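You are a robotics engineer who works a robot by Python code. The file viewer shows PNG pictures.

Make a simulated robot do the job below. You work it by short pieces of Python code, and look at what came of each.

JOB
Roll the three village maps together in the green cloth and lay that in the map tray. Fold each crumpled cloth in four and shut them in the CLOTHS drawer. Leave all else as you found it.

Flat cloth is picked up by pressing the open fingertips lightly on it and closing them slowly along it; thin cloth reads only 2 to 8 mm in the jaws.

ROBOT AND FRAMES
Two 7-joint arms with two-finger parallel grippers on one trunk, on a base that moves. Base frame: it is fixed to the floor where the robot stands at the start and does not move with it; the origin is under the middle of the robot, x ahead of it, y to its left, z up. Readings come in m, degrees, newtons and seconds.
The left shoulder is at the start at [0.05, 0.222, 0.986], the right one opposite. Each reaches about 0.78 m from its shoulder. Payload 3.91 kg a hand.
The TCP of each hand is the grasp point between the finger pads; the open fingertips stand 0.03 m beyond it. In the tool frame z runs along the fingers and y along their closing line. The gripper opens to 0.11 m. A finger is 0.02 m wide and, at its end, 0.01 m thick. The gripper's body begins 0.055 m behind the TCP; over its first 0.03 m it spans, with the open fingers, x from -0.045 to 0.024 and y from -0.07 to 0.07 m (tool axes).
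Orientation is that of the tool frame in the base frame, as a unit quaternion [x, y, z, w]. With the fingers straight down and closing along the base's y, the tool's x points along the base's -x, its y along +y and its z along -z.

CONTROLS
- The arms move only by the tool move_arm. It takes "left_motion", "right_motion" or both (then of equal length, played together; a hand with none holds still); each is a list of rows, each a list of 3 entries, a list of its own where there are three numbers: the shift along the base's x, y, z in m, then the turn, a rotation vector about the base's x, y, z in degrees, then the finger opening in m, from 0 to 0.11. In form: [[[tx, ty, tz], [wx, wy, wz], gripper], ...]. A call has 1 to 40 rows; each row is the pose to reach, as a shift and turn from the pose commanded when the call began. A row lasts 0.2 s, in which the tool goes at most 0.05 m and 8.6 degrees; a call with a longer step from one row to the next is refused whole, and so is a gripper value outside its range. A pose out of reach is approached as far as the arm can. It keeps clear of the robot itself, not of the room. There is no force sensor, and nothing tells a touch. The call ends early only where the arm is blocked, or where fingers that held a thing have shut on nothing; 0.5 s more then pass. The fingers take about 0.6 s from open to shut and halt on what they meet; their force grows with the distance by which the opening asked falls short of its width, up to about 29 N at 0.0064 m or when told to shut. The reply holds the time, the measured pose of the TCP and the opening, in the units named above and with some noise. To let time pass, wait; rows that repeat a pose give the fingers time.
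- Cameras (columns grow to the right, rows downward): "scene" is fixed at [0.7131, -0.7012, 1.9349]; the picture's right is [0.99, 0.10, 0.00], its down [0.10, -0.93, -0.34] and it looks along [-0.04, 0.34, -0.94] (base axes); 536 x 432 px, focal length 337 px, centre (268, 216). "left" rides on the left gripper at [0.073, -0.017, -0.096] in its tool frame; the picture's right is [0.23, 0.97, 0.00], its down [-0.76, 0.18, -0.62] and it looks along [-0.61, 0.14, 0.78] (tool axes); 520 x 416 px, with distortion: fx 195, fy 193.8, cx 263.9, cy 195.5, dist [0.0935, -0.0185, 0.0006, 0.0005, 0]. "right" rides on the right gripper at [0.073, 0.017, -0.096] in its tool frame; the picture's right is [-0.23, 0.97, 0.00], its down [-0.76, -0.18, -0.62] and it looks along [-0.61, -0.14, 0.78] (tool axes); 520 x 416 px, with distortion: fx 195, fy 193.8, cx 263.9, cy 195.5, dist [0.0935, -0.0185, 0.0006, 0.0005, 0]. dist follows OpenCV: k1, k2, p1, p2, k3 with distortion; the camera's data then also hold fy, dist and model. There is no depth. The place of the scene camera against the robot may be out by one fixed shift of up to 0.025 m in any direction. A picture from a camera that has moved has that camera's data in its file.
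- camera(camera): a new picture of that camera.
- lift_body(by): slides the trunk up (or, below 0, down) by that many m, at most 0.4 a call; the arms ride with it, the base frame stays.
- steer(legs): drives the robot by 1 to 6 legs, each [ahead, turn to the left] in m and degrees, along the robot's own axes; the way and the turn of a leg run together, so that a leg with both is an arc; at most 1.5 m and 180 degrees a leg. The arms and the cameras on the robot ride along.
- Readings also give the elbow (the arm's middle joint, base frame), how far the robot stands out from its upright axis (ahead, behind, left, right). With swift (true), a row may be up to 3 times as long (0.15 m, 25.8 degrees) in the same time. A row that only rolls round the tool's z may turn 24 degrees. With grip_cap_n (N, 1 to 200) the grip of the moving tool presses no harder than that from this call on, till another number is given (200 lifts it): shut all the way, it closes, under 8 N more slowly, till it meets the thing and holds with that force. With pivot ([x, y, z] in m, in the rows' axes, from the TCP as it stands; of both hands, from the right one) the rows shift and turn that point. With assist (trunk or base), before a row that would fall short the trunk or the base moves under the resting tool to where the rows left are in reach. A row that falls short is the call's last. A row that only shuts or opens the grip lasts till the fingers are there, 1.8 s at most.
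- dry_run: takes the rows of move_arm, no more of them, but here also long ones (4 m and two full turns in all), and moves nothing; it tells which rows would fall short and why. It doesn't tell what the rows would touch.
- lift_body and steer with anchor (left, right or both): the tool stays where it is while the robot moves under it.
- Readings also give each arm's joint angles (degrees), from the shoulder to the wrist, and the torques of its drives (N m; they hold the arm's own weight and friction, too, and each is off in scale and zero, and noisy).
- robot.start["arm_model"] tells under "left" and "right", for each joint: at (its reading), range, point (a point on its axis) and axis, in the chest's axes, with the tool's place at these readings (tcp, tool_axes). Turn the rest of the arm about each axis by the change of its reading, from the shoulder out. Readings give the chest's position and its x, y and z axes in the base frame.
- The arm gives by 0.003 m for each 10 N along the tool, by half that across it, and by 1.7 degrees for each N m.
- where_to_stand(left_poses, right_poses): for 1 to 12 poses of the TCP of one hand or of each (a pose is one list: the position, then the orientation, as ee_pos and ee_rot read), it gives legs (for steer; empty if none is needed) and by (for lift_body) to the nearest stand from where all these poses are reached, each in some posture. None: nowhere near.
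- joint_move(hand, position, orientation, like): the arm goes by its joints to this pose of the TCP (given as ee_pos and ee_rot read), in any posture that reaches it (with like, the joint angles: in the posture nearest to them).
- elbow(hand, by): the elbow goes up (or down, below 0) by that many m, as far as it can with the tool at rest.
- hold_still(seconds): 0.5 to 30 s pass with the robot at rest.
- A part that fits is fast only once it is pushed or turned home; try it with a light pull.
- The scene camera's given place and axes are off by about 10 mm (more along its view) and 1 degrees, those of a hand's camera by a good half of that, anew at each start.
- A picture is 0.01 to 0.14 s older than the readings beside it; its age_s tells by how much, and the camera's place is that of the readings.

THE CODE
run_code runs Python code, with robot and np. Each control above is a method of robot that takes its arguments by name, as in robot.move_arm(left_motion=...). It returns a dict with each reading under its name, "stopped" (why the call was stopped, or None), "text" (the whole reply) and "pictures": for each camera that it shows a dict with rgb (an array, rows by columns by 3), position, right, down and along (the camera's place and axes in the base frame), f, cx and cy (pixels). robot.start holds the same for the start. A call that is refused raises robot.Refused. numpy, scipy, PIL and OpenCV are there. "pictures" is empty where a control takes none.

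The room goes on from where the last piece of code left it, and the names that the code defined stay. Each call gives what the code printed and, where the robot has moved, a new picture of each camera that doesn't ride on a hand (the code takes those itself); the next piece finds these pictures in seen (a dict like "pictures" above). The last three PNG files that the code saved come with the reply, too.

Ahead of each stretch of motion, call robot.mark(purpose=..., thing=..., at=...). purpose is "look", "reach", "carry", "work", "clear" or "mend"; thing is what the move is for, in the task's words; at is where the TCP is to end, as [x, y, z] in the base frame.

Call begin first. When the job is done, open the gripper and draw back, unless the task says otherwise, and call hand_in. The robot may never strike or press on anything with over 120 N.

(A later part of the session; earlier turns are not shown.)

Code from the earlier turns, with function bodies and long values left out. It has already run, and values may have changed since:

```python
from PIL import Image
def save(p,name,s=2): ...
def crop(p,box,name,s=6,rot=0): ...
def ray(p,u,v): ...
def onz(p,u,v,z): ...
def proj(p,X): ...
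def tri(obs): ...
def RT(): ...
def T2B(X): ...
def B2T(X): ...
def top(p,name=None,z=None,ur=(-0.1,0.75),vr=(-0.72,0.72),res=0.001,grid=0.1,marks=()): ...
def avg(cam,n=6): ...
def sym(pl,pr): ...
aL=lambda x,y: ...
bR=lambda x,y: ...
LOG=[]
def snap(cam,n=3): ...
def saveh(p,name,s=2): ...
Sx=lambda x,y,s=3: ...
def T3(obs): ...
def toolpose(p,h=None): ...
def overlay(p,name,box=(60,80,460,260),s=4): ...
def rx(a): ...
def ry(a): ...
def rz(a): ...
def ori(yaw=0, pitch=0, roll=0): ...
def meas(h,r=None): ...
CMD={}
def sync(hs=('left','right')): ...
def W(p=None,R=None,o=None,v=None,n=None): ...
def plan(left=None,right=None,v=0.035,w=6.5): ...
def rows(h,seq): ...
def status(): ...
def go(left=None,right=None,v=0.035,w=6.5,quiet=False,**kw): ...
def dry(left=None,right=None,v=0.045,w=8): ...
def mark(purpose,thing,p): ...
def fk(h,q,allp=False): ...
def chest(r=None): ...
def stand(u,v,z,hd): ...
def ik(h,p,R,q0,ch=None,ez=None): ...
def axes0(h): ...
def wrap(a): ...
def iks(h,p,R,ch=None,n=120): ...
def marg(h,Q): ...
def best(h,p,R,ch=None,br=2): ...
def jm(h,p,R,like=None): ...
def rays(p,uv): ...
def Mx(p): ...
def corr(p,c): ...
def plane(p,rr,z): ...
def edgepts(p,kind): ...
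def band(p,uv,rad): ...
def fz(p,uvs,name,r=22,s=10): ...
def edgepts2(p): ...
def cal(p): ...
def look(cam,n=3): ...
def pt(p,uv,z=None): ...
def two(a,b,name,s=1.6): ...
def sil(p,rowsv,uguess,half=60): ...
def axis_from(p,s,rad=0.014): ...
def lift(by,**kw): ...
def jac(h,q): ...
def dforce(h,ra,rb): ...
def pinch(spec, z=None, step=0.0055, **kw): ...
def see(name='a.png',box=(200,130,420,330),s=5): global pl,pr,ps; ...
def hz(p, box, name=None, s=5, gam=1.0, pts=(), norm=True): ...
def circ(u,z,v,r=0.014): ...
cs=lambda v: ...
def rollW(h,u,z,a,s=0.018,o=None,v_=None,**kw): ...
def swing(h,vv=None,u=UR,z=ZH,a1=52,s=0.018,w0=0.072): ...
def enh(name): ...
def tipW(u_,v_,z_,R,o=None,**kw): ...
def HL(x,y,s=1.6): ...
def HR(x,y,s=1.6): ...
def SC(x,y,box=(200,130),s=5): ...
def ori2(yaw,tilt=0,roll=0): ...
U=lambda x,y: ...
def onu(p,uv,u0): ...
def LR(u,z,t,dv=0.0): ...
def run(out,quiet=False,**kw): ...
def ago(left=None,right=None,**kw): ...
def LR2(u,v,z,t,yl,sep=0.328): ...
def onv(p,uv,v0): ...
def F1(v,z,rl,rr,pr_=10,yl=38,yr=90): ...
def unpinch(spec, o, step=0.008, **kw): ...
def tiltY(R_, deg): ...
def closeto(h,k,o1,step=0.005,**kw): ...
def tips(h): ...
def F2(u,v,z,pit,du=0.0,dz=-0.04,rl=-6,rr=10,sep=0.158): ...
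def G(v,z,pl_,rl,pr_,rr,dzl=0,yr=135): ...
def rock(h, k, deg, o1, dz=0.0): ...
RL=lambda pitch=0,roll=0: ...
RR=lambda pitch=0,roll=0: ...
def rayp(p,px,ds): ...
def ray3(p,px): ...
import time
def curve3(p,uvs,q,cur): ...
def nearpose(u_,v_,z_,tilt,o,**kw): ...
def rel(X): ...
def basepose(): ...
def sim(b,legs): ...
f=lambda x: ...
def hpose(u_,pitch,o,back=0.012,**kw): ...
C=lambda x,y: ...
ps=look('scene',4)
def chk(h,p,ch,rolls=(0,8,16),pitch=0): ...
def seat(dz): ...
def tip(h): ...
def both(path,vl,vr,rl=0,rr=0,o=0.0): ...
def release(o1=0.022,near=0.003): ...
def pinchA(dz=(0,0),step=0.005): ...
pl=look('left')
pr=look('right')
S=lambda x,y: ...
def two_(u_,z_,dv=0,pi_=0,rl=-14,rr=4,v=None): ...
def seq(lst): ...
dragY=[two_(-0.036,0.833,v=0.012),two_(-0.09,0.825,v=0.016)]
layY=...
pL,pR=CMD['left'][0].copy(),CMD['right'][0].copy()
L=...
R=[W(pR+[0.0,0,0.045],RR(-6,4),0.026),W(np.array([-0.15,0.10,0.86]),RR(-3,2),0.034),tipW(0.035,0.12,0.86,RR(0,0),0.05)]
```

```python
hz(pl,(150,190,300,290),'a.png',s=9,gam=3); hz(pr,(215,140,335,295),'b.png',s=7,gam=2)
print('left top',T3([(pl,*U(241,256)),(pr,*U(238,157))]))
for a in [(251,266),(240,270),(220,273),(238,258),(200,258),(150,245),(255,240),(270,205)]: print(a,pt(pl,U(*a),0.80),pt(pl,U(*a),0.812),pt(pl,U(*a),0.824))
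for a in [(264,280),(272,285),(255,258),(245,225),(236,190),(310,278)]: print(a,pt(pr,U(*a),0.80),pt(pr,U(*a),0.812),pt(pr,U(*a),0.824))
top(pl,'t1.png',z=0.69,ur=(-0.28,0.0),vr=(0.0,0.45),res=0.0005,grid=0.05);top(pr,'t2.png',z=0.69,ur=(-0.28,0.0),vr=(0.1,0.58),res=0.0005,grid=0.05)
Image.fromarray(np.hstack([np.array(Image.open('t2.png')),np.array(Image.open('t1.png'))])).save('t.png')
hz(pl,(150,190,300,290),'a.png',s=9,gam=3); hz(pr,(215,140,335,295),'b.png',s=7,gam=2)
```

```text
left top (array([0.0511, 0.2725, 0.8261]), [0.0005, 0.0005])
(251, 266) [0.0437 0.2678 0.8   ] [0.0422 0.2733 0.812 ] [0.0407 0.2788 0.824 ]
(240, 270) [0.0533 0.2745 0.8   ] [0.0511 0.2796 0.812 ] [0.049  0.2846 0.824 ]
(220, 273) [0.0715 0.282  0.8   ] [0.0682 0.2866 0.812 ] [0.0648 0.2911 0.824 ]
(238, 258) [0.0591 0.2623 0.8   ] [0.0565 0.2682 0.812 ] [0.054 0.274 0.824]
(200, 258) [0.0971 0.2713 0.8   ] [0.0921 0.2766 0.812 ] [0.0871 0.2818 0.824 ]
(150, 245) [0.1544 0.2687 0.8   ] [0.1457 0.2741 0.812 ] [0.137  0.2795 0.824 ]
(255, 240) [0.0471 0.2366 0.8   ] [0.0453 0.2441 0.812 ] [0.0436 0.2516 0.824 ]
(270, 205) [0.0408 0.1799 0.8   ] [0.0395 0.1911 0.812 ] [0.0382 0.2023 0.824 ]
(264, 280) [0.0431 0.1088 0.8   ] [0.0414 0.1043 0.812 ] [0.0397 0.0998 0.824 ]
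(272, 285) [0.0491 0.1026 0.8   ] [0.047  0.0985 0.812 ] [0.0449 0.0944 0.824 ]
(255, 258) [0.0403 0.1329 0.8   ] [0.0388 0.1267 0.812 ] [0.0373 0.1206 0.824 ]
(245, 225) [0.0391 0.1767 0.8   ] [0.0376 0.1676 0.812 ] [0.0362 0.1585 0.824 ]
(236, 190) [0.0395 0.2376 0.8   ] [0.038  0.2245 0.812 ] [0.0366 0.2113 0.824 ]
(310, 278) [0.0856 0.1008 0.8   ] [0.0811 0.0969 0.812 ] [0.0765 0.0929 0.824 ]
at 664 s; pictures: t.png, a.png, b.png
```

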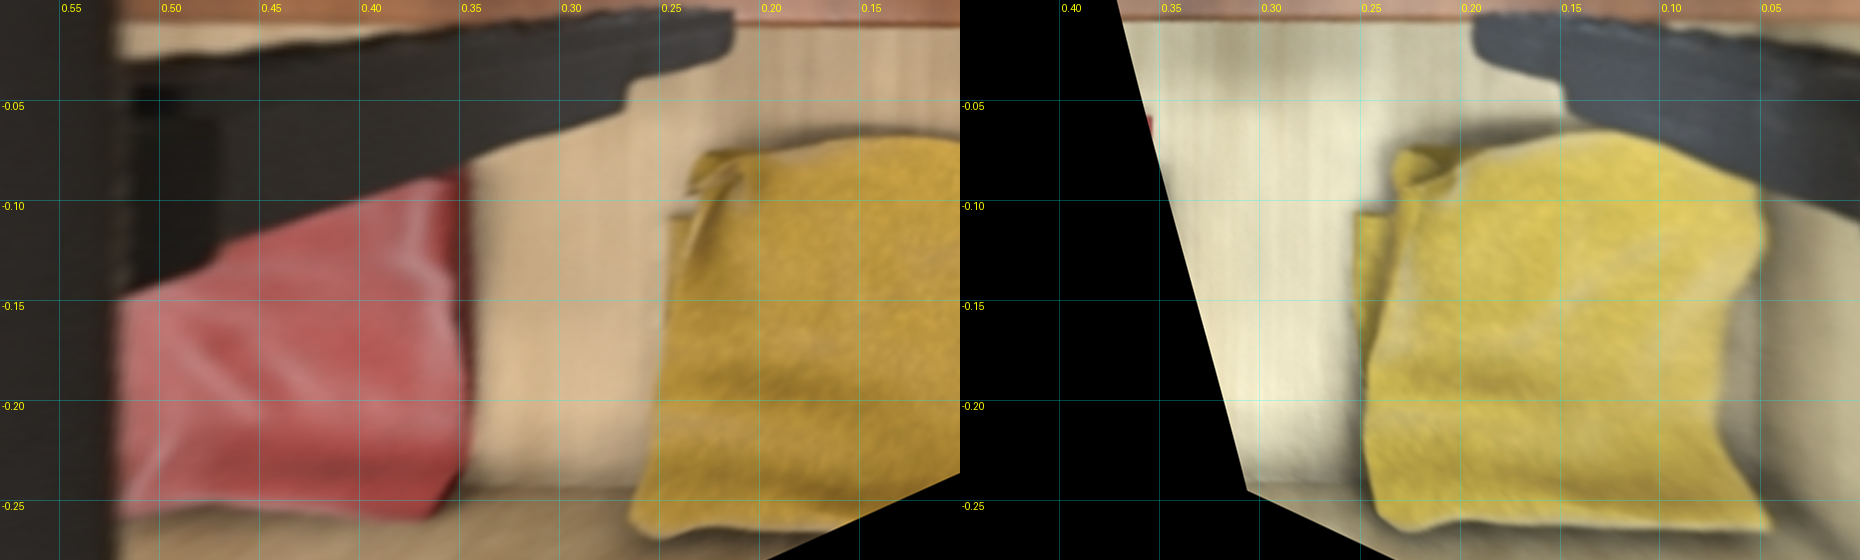

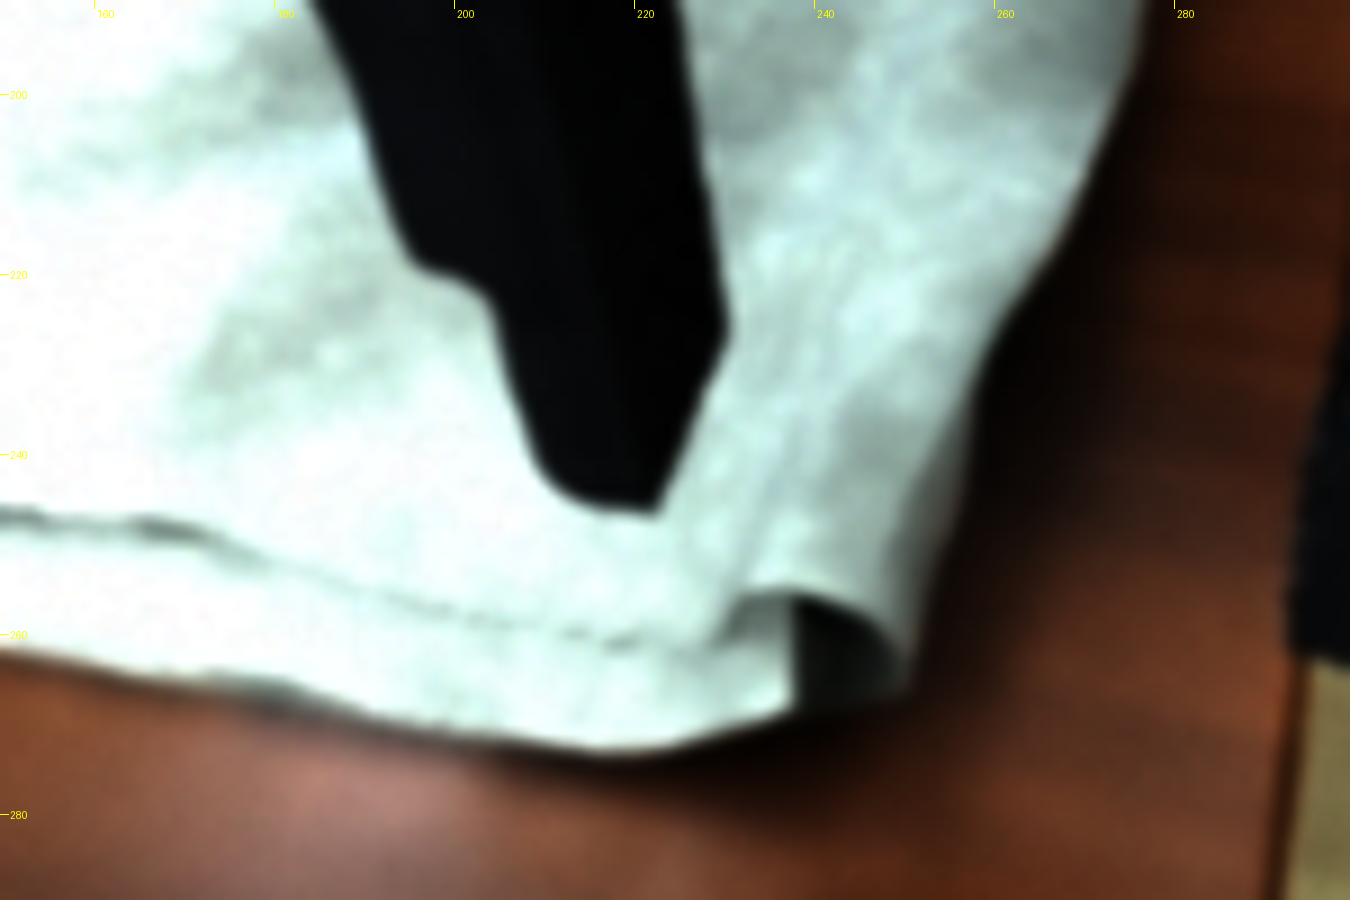

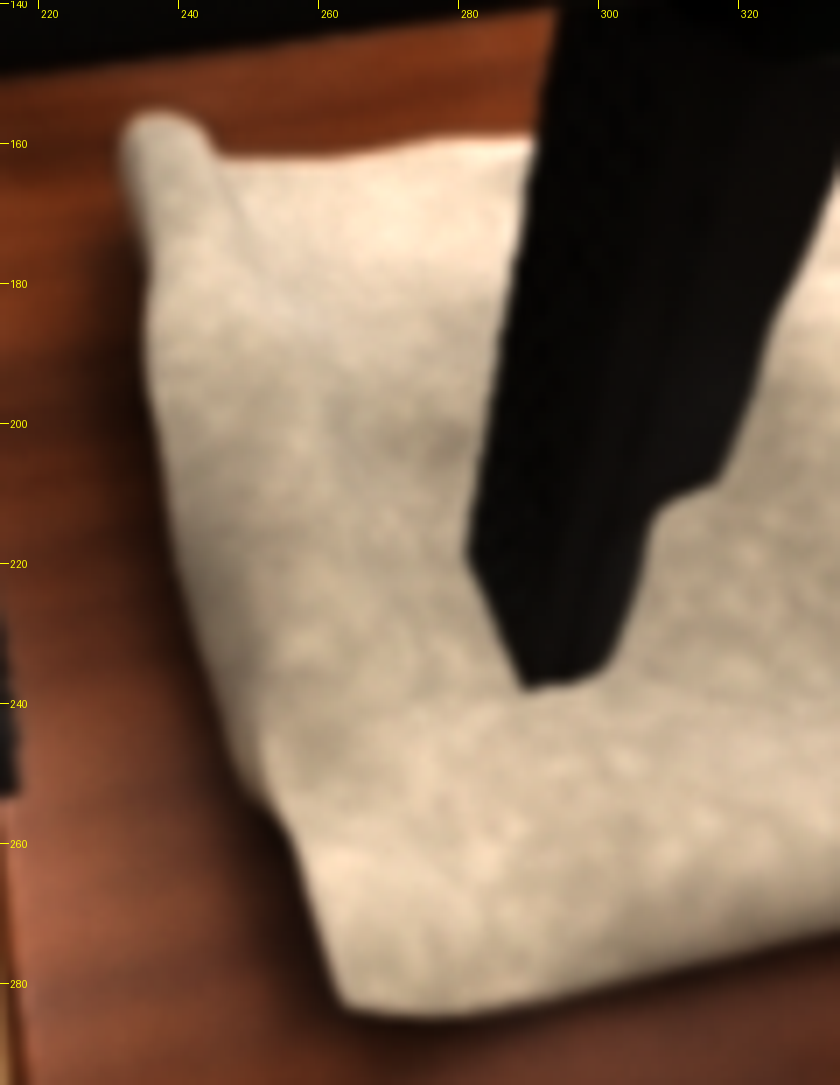

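```python
Rl=RL(0.8,-9); Rr=RR(0.8,9)
wl=tipW(0.061,0.261,0.8016,Rl,0.052,v=0.013); wr=tipW(0.056,0.126,0.8016,Rr,0.048,v=0.013)
mark('reach','white cloth: crease',wl['p'])
ago(left=[tipW(0.057,0.263,0.836,Rl,0.052),wl],right=[tipW(0.053,0.125,0.836,Rr,0.048),wr])
tips('left');tips('right')
pl=look('left');pr=look('right'); two(pl,pr,'a.png')
```

```text
5 rows; every row is in reach
left [0.0599 0.2656 0.8335] err mm [-0.7 -0.1  2.3] deg 0.3 open 0.0504 q [72.3, 17.4, -88.3, 64.7, 81.8, -72.1, -43.3] el [-0.15  0.49  1.08]
right [0.056  0.1215 0.8324] err mm [0.5 0.2 1.2] deg 0.4 open 0.0478 q [72.9, 20.5, -90.0, 67.7, 82.6, -71.1, -42.8] el [-0.15 -0.11  1.08]
t 665.5 stopped None chest [-0.4722  0.2002  1.1654]
left tilt deg (+y finger lower) -1.07 tilt x 9.09 +y tip [0.0896 0.2609 0.8044] -y tip [0.0312 0.2608 0.8033]
right tilt deg (+y finger lower) 1.18 tilt x 8.96 +y tip [0.0288 0.1262 0.8022] -y tip [0.0845 0.1262 0.8034]
at 666 s; pictures: scene, a.png
```

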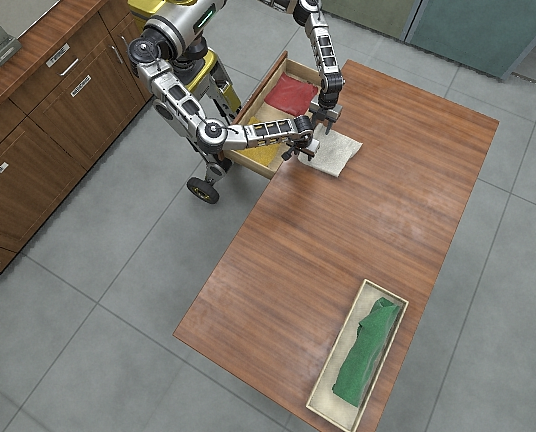

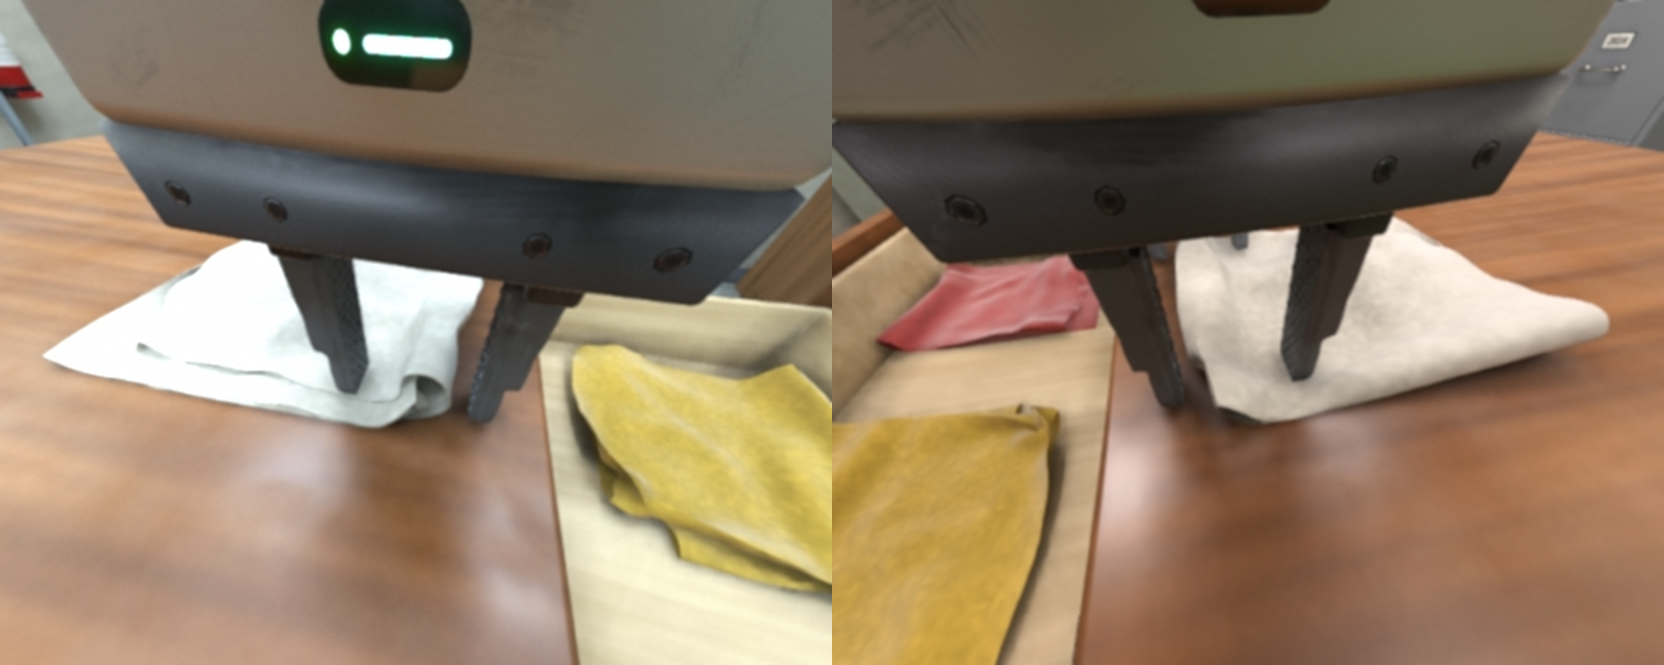

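```python
mark('work','white cloth: pinch the crease',CMD['left'][0]-[0.023,0,0])
pinchA(dz=(0.0003,-0.0005))
pl=look('left');pr=look('right'); two(pl,pr,'a.png')
Image.fromarray(np.hstack([hz(pl,(170,170,320,300),s=6),hz(pr,(210,170,360,300),s=6)])).save('b.png')
```

```text
left [0.0372 0.265  0.8338] err mm [ 0.1 -0.7  2.3] deg 0.4 open 0.0043 q [71.7, 20.7, -88.8, 72.8, 80.1, -72.1, -38.5] el [-0.15  0.51  1.08]
right [0.035  0.1218 0.8328] err mm [0.9 0.5 2.1] deg 0.4 open 0.0034 q [73.4, 23.5, -91.9, 75.0, 82.3, -70.1, -38.5] el [-0.15 -0.12  1.08]
t 667.8 stopped None chest [-0.4719  0.2001  1.1653]
at 668 s; pictures: scene, a.png, b.png
```

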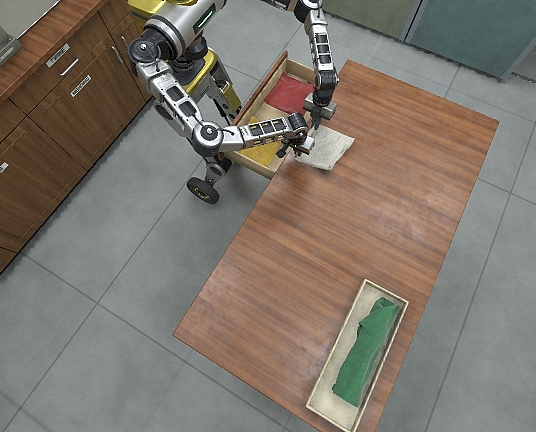

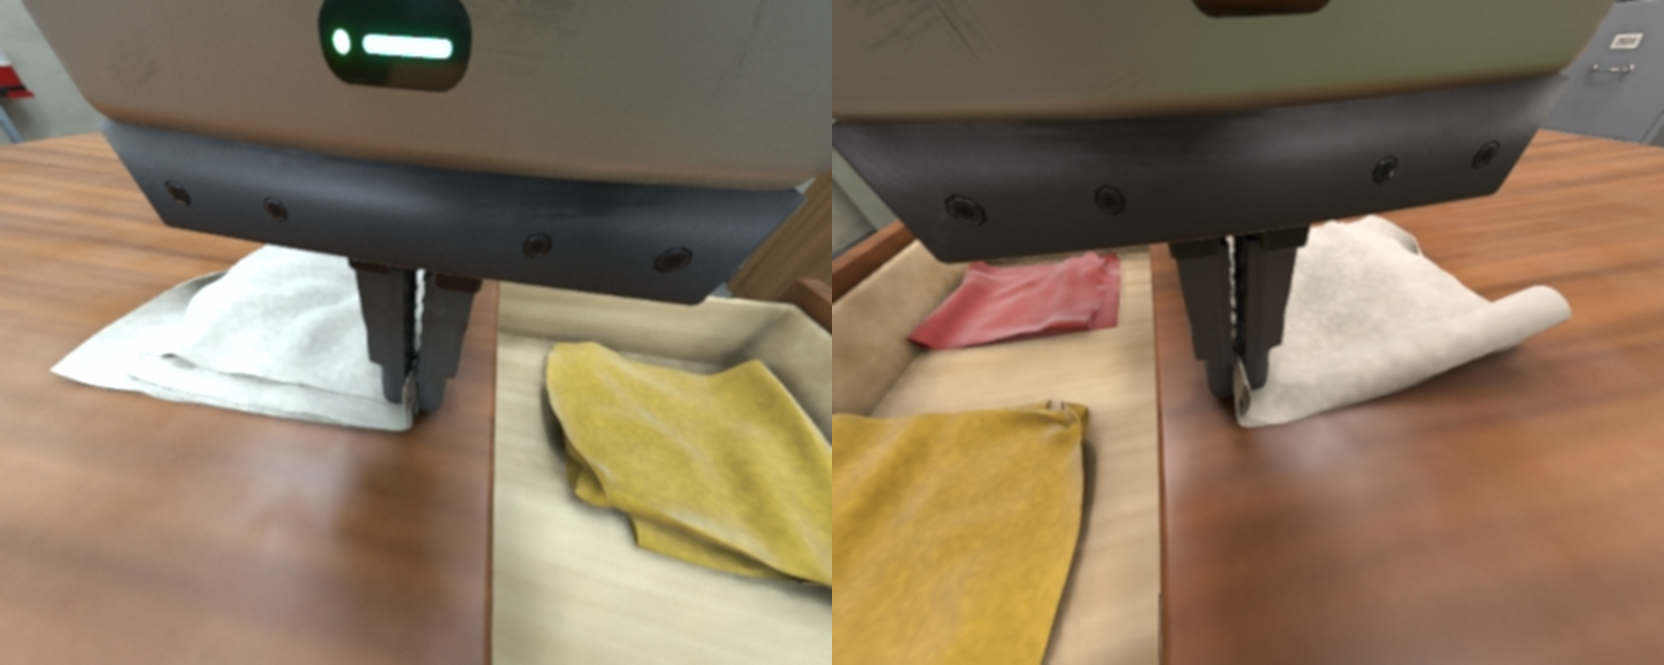

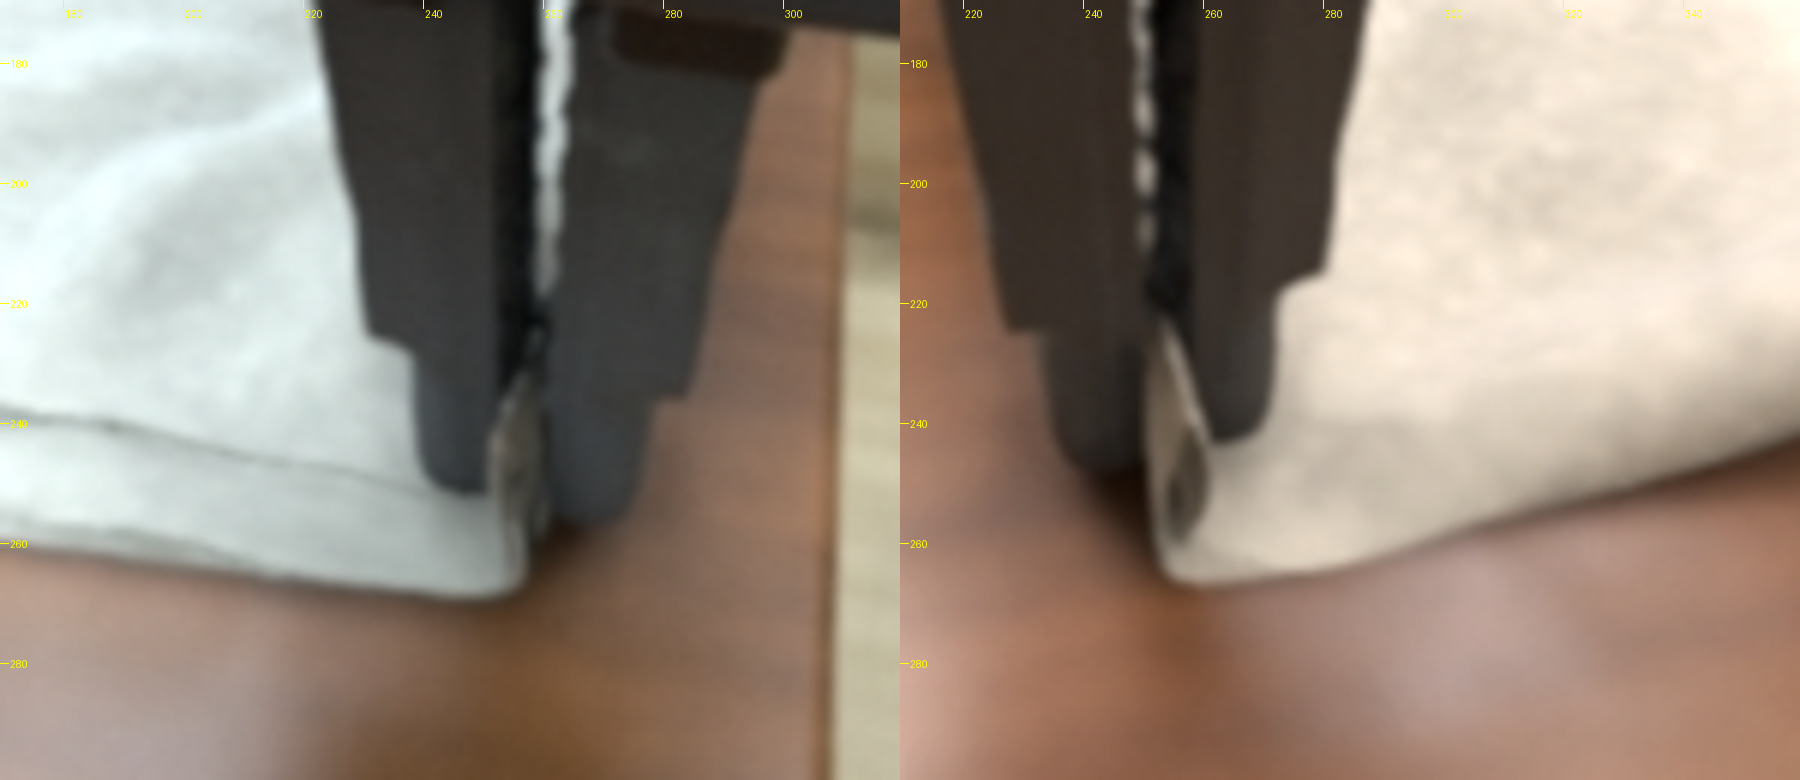

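```python
tl,tr=tip('left'),tip('right'); print(tl,tr)
L=[tipW(0.04,tl[1],0.85,Rl,0.0,v=0.016),tipW(0.046,tl[1]+0.012,0.93,RL(0,-9),0.0,v=0.022),tipW(0.02,tl[1]+0.06,0.997,RL(0,-9),0.0,v=0.022)]
R=[tipW(0.038,tr[1],0.85,Rr,0.0),tipW(0.045,tr[1]+0.012,0.93,RR(0,9),0.0),tipW(0.02,tr[1]+0.06,0.997,RR(0,9),0.0)]
mark('carry','white cloth',L[-1]['p'])
ago(left=L,right=R)
time.sleep(2.5)
see(box=(270,80,380,200),s=8)
Image.fromarray(np.hstack([hz(pl,(200,220,320,380),s=6,gam=1.6),hz(pr,(200,210,320,370),s=6,gam=1.6)])).save('b.png')
```

```text
[0.0375 0.261  0.8019] [0.0345 0.126  0.8011]
11 rows; every row is in reach
left [0.019  0.3257 1.0268] err mm [-1.   0.1  0.2] deg 0.3 open 0.0041 q [89.2, 34.0, -79.8, 88.3, 94.2, -92.3, -35.7] el [-0.16  0.57  1.17]
right [0.0201 0.1816 1.027 ] err mm [0.1 0.3 0.4] deg 0.4 open 0.0031 q [91.9, 17.5, -83.5, 79.5, 94.5, -89.2, -27.8] el [-0.13 -0.09  1.18]
t 670.5 stopped None chest [-0.4714  0.2002  1.166 ]
at 673 s; pictures: scene, a.png, s.png, b.png
```

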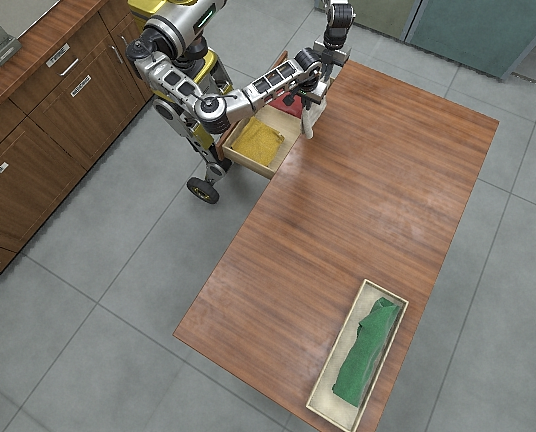

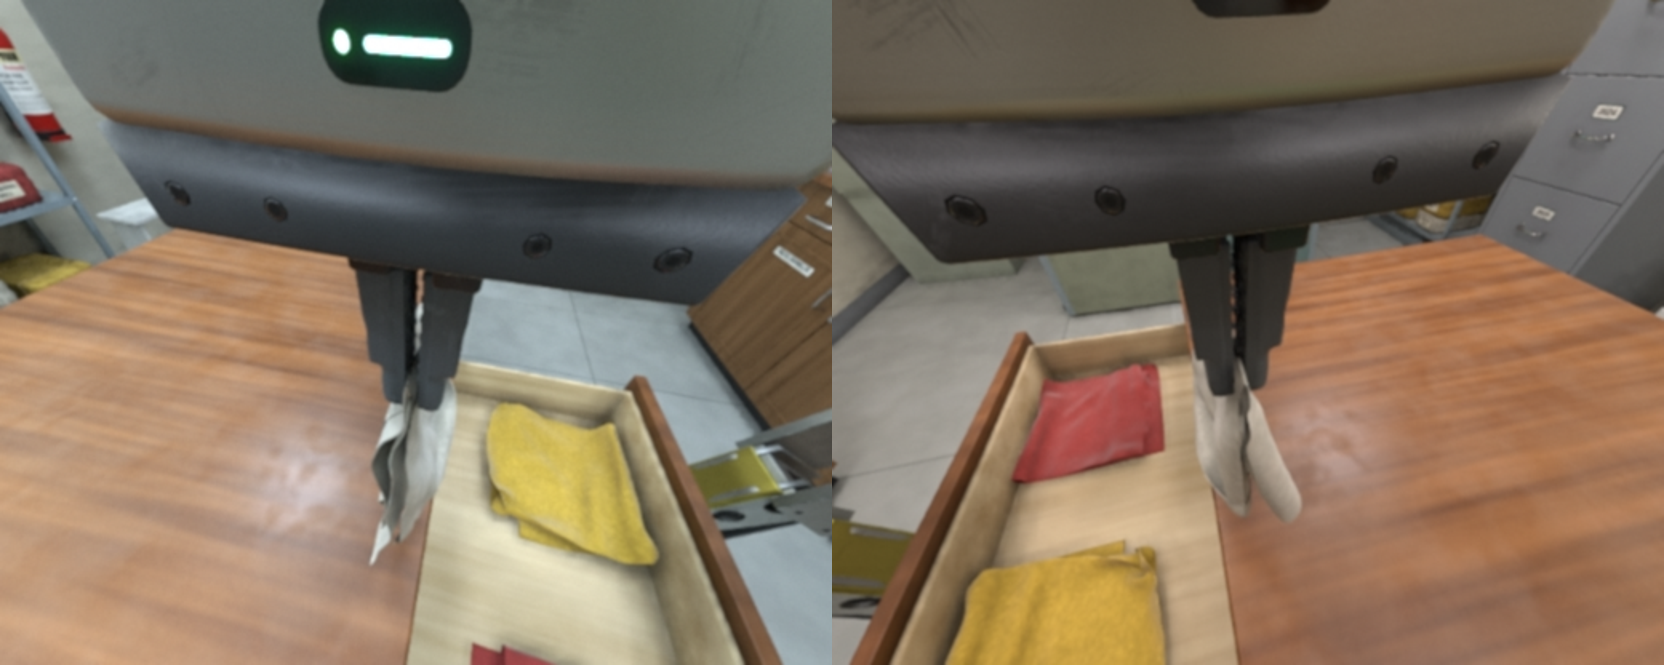

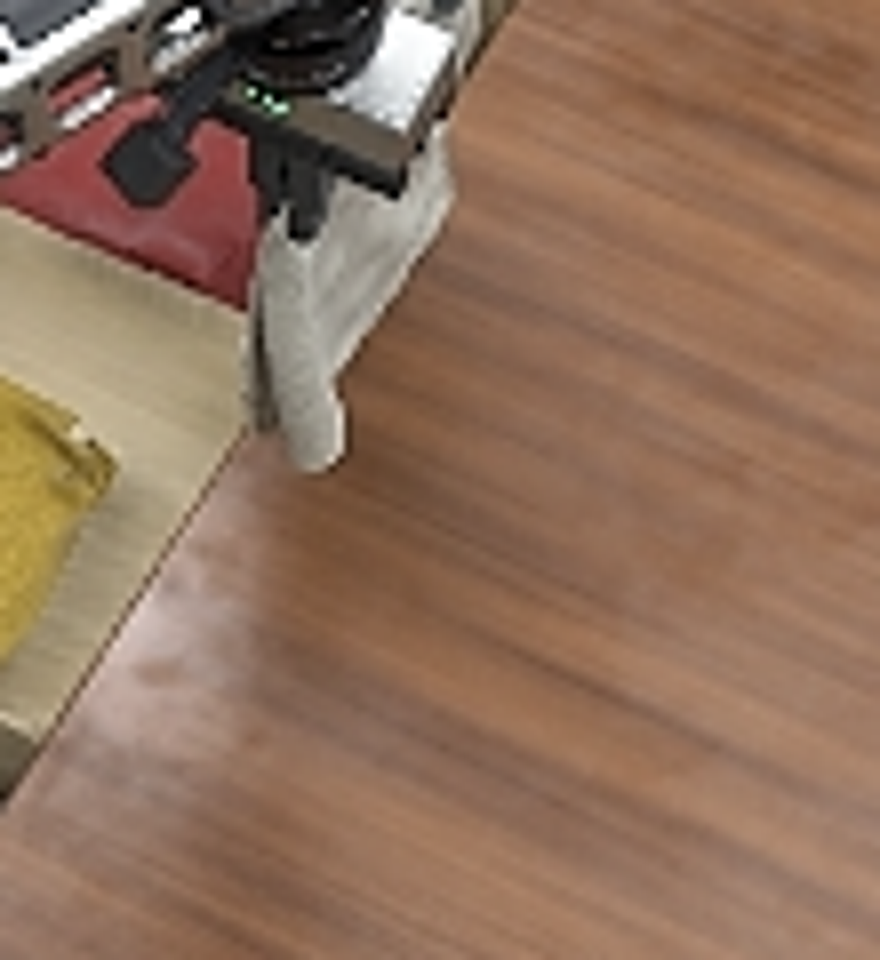

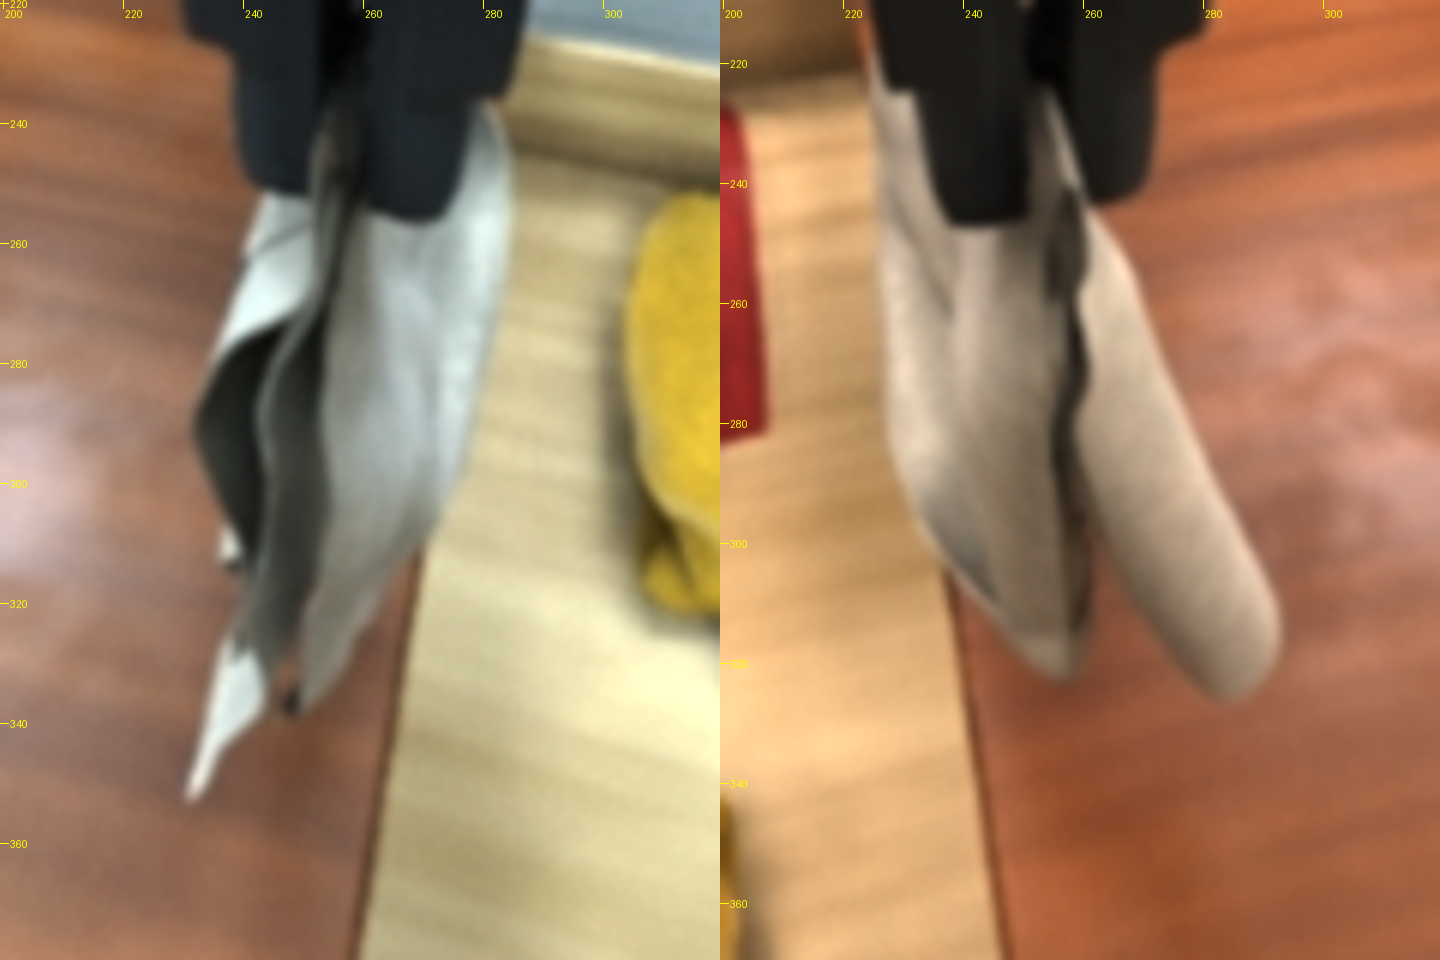

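```python
S=lambda x,y:(270+x/8-.5,80+y/8-.5)
print('far tube',T3([(pr,*U(285,326)),(ps,*S(315,472))]),'near tube',T3([(pr,*U(256,323)),(ps,*S(260,432))]))
for v_ in (0.325,0.335,0.345): print(v_,'L3',onv(pl,U(231,353),v_),'L12',onv(pl,U(249,338),v_),'L4',onv(pl,U(238,314),v_))
ws=[cal(p) for p in LOG[-30:] if p['cam']=='left' and 664<p['r']['time_s']<668.5]
print([p['r']['time_s'] for p in ws])
for p,a,b in [(ws[0],(111,385),(176,378)),(ws[1],(45,355),(138,346)),(ws[2],(52,370),(160,355))]:
    print(pt(p,U(a[0]/1.6,a[1]/1.6),0.801),pt(p,U(b[0]/1.6,b[1]/1.6),0.805))
print(T3([(ws[0],*U(176/1.6,378/1.6)),(ws[1],*U(138/1.6,346/1.6))]))
Image.fromarray(np.vstack([hz(ws[0],(50,160,270,290),s=5,gam=3),hz(ws[1],(20,150,240,280),s=5,gam=3)])).save('a.png')
```

```text
far tube (array([0.0522, 0.1721, 0.8478]), [0.0029, 0.0029]) near tube (array([0.019 , 0.1837, 0.8428]), [0.0014, 0.0014])
0.325 L3 [0.053  0.325  0.7068] L12 [0.0233 0.325  0.8014] L4 [0.0378 0.325  0.8696]
0.335 L3 [0.0478 0.335  0.7509] L12 [0.0214 0.335  0.835 ] L4 [0.0343 0.335  0.8957]
0.345 L3 [0.0426 0.345  0.7949] L12 [0.0195 0.345  0.8686] L4 [0.0308 0.345  0.9218]
[664.1, 665.5, 667.8]
[0.2343 0.2823 0.801 ] [0.1959 0.2704 0.805 ]
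[0.2376 0.2804 0.801 ] [0.199 0.268 0.805]
[0.2027 0.2859 0.801 ] [0.1622 0.2694 0.805 ]
(array([0.1892, 0.2735, 0.8119]), [0.0, 0.0])
at 673 s; pictures: a.png
```

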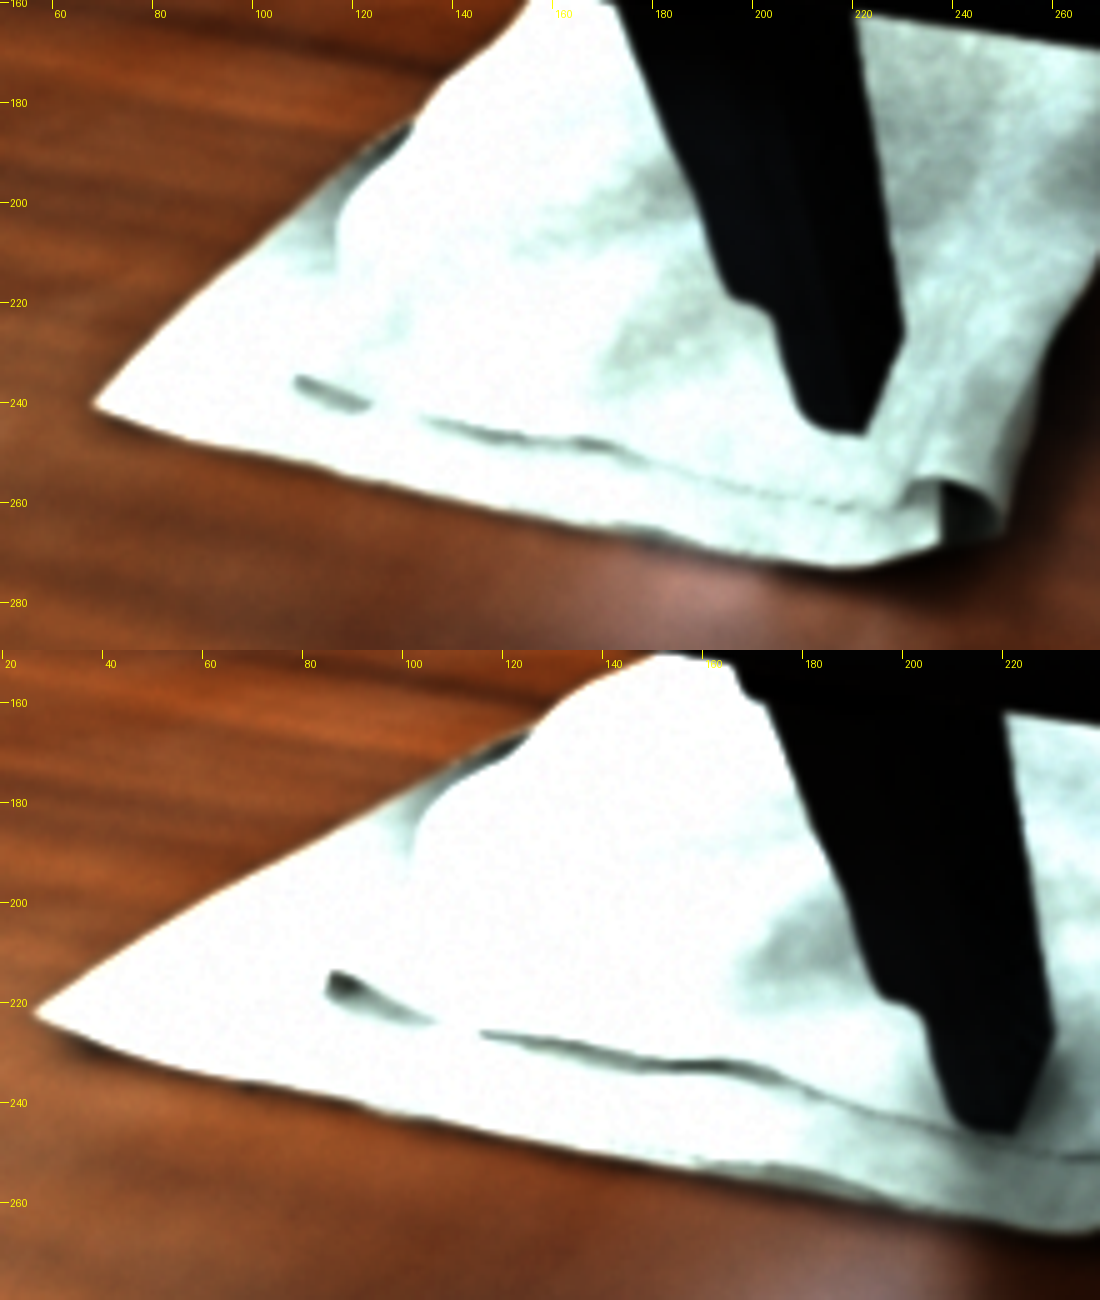

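```python
pl=look('left',8); ps=look('scene',10)
hz(pl,(215,255,275,360),'a.png',s=11,gam=1.0); hz(ps,(296,80,336,145),'s.png',s=16,gam=1.5)
for a in [(326.3,104),(325,97),(321,112),(312.5,128)]: print(a,[onu(ps,a,u_) for u_ in (0.03,0.04)])
print(T3([(pl,*U(237,313)),(ps,326.3,104)]),T3([(pl,*U(231,353)),(ps,326.3,104)]))
```

```text
(326.3, 104) [array([0.03  , 0.3816, 0.8057]), array([0.04  , 0.3477, 0.8479])]
(325, 97) [array([0.03  , 0.3446, 0.885 ]), array([0.04  , 0.3121, 0.9242])]
(321, 112) [array([0.03  , 0.333 , 0.8098]), array([0.04  , 0.3009, 0.8519])]
(312.5, 128) [array([0.03  , 0.2645, 0.7872]), array([0.04  , 0.2349, 0.8301])]
(array([0.0424, 0.3265, 0.8727]), [0.0037, 0.0037]) (array([0.0376, 0.355 , 0.8387]), [0.0002, 0.0002])
at 673 s; pictures: a.png, s.png
```

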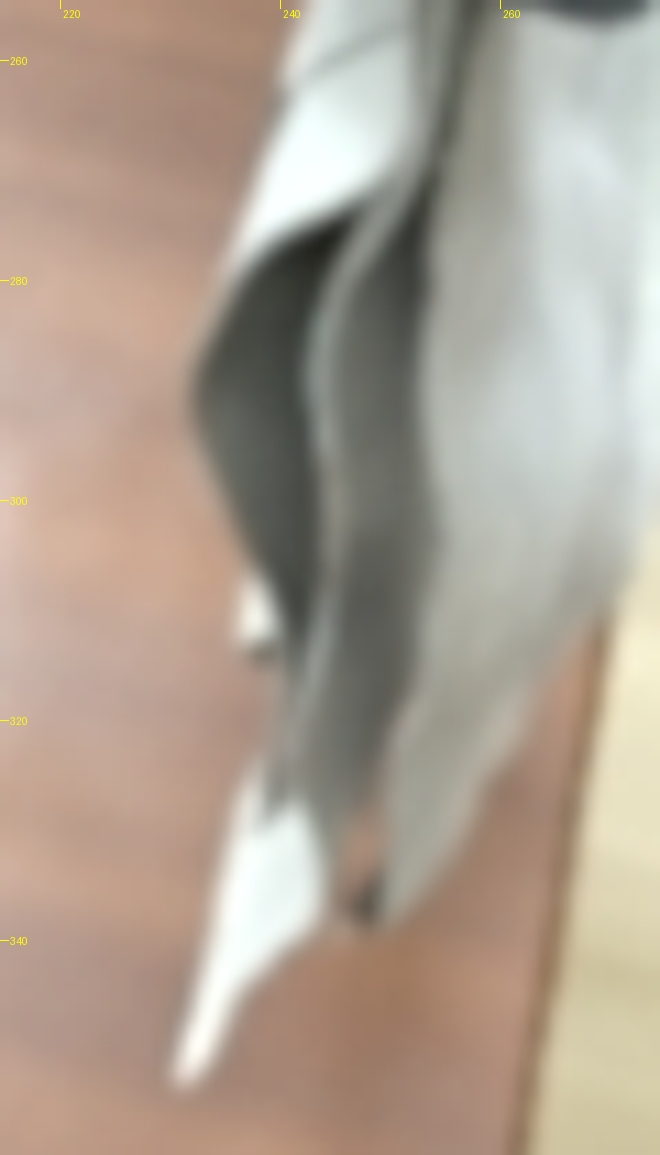

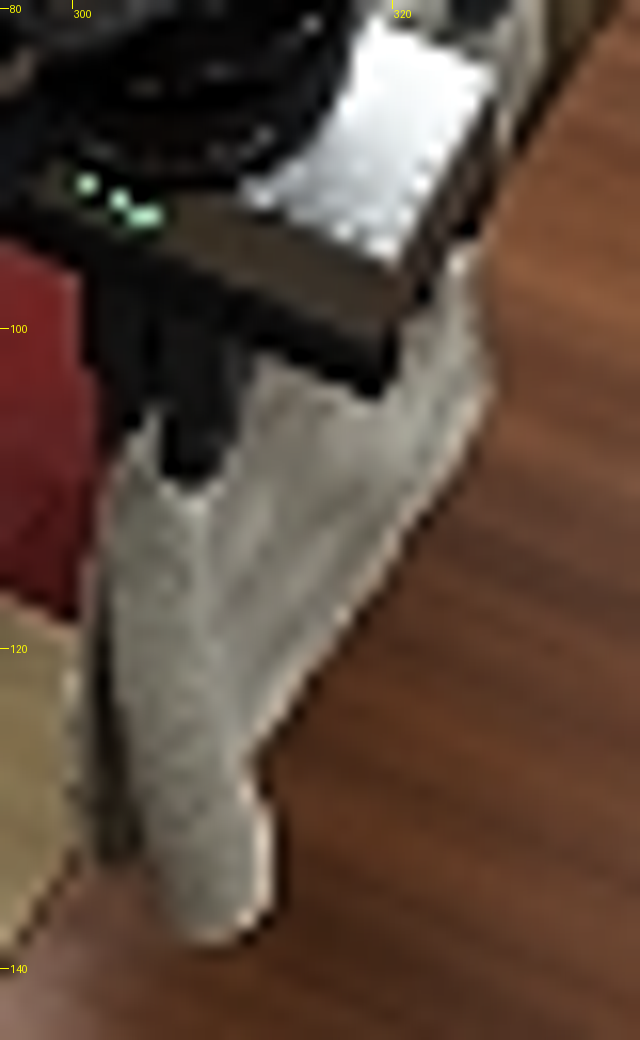

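```python
VL,VR=0.358,0.223
def two_(u_,z_,dv=0,pi_=0,rl=-9,rr=9,v=None): return tipW(u_,VL+dv,z_,RL(pi_,rl),0.0,v=v),tipW(u_,VR+dv,z_,RR(pi_,rr),0.0,v=v)
downW=[two_(-0.03,0.99,-0.012,v=0.022),two_(-0.05,0.955,0,v=0.022),two_(-0.048,0.897,0,v=0.02),two_(-0.026,0.852,0,v=0.015)]
layW=[two_(-0.045,0.838,v=0.022),two_(-0.085,0.827,v=0.027),two_(-0.134,0.80,pi_=-2,v=0.028),two_(-0.178,0.758,pi_=-4,v=0.028),two_(-0.20,0.731,pi_=-5,v=0.022),two_(-0.21,0.715,pi_=-6,v=0.014)]
dry(**seq(downW+layW))
mark('carry','white cloth',downW[-1][0]['p'])
ago(**seq(downW))
time.sleep(1.0)
see(box=(250,70,350,170),s=9)
Image.fromarray(np.hstack([hz(pl,(200,220,320,380),s=6,gam=1.2),hz(pr,(200,210,320,370),s=6,gam=1.2)])).save('b.png')
```

```text
21 rows; every row is in reach
11 rows; every row is in reach
left [-0.027   0.3622  0.8811] err mm [-1.  -0.5 -0.5] deg 0.4 open 0.0041 q [74.4, 44.4, -87.6, 99.9, 82.7, -76.1, -35.4] el [-0.2   0.62  1.1 ]
right [-0.0254  0.2182  0.8809] err mm [ 0.6 -0.1 -0.7] deg 0.3 open 0.0031 q [78.0, 14.5, -92.3, 85.2, 81.6, -75.3, -19.1] el [-0.13 -0.08  1.1 ]
t 675.7 stopped None chest [-0.4713  0.2001  1.1655]
at 677 s; pictures: scene, a.png, s.png, b.png
```

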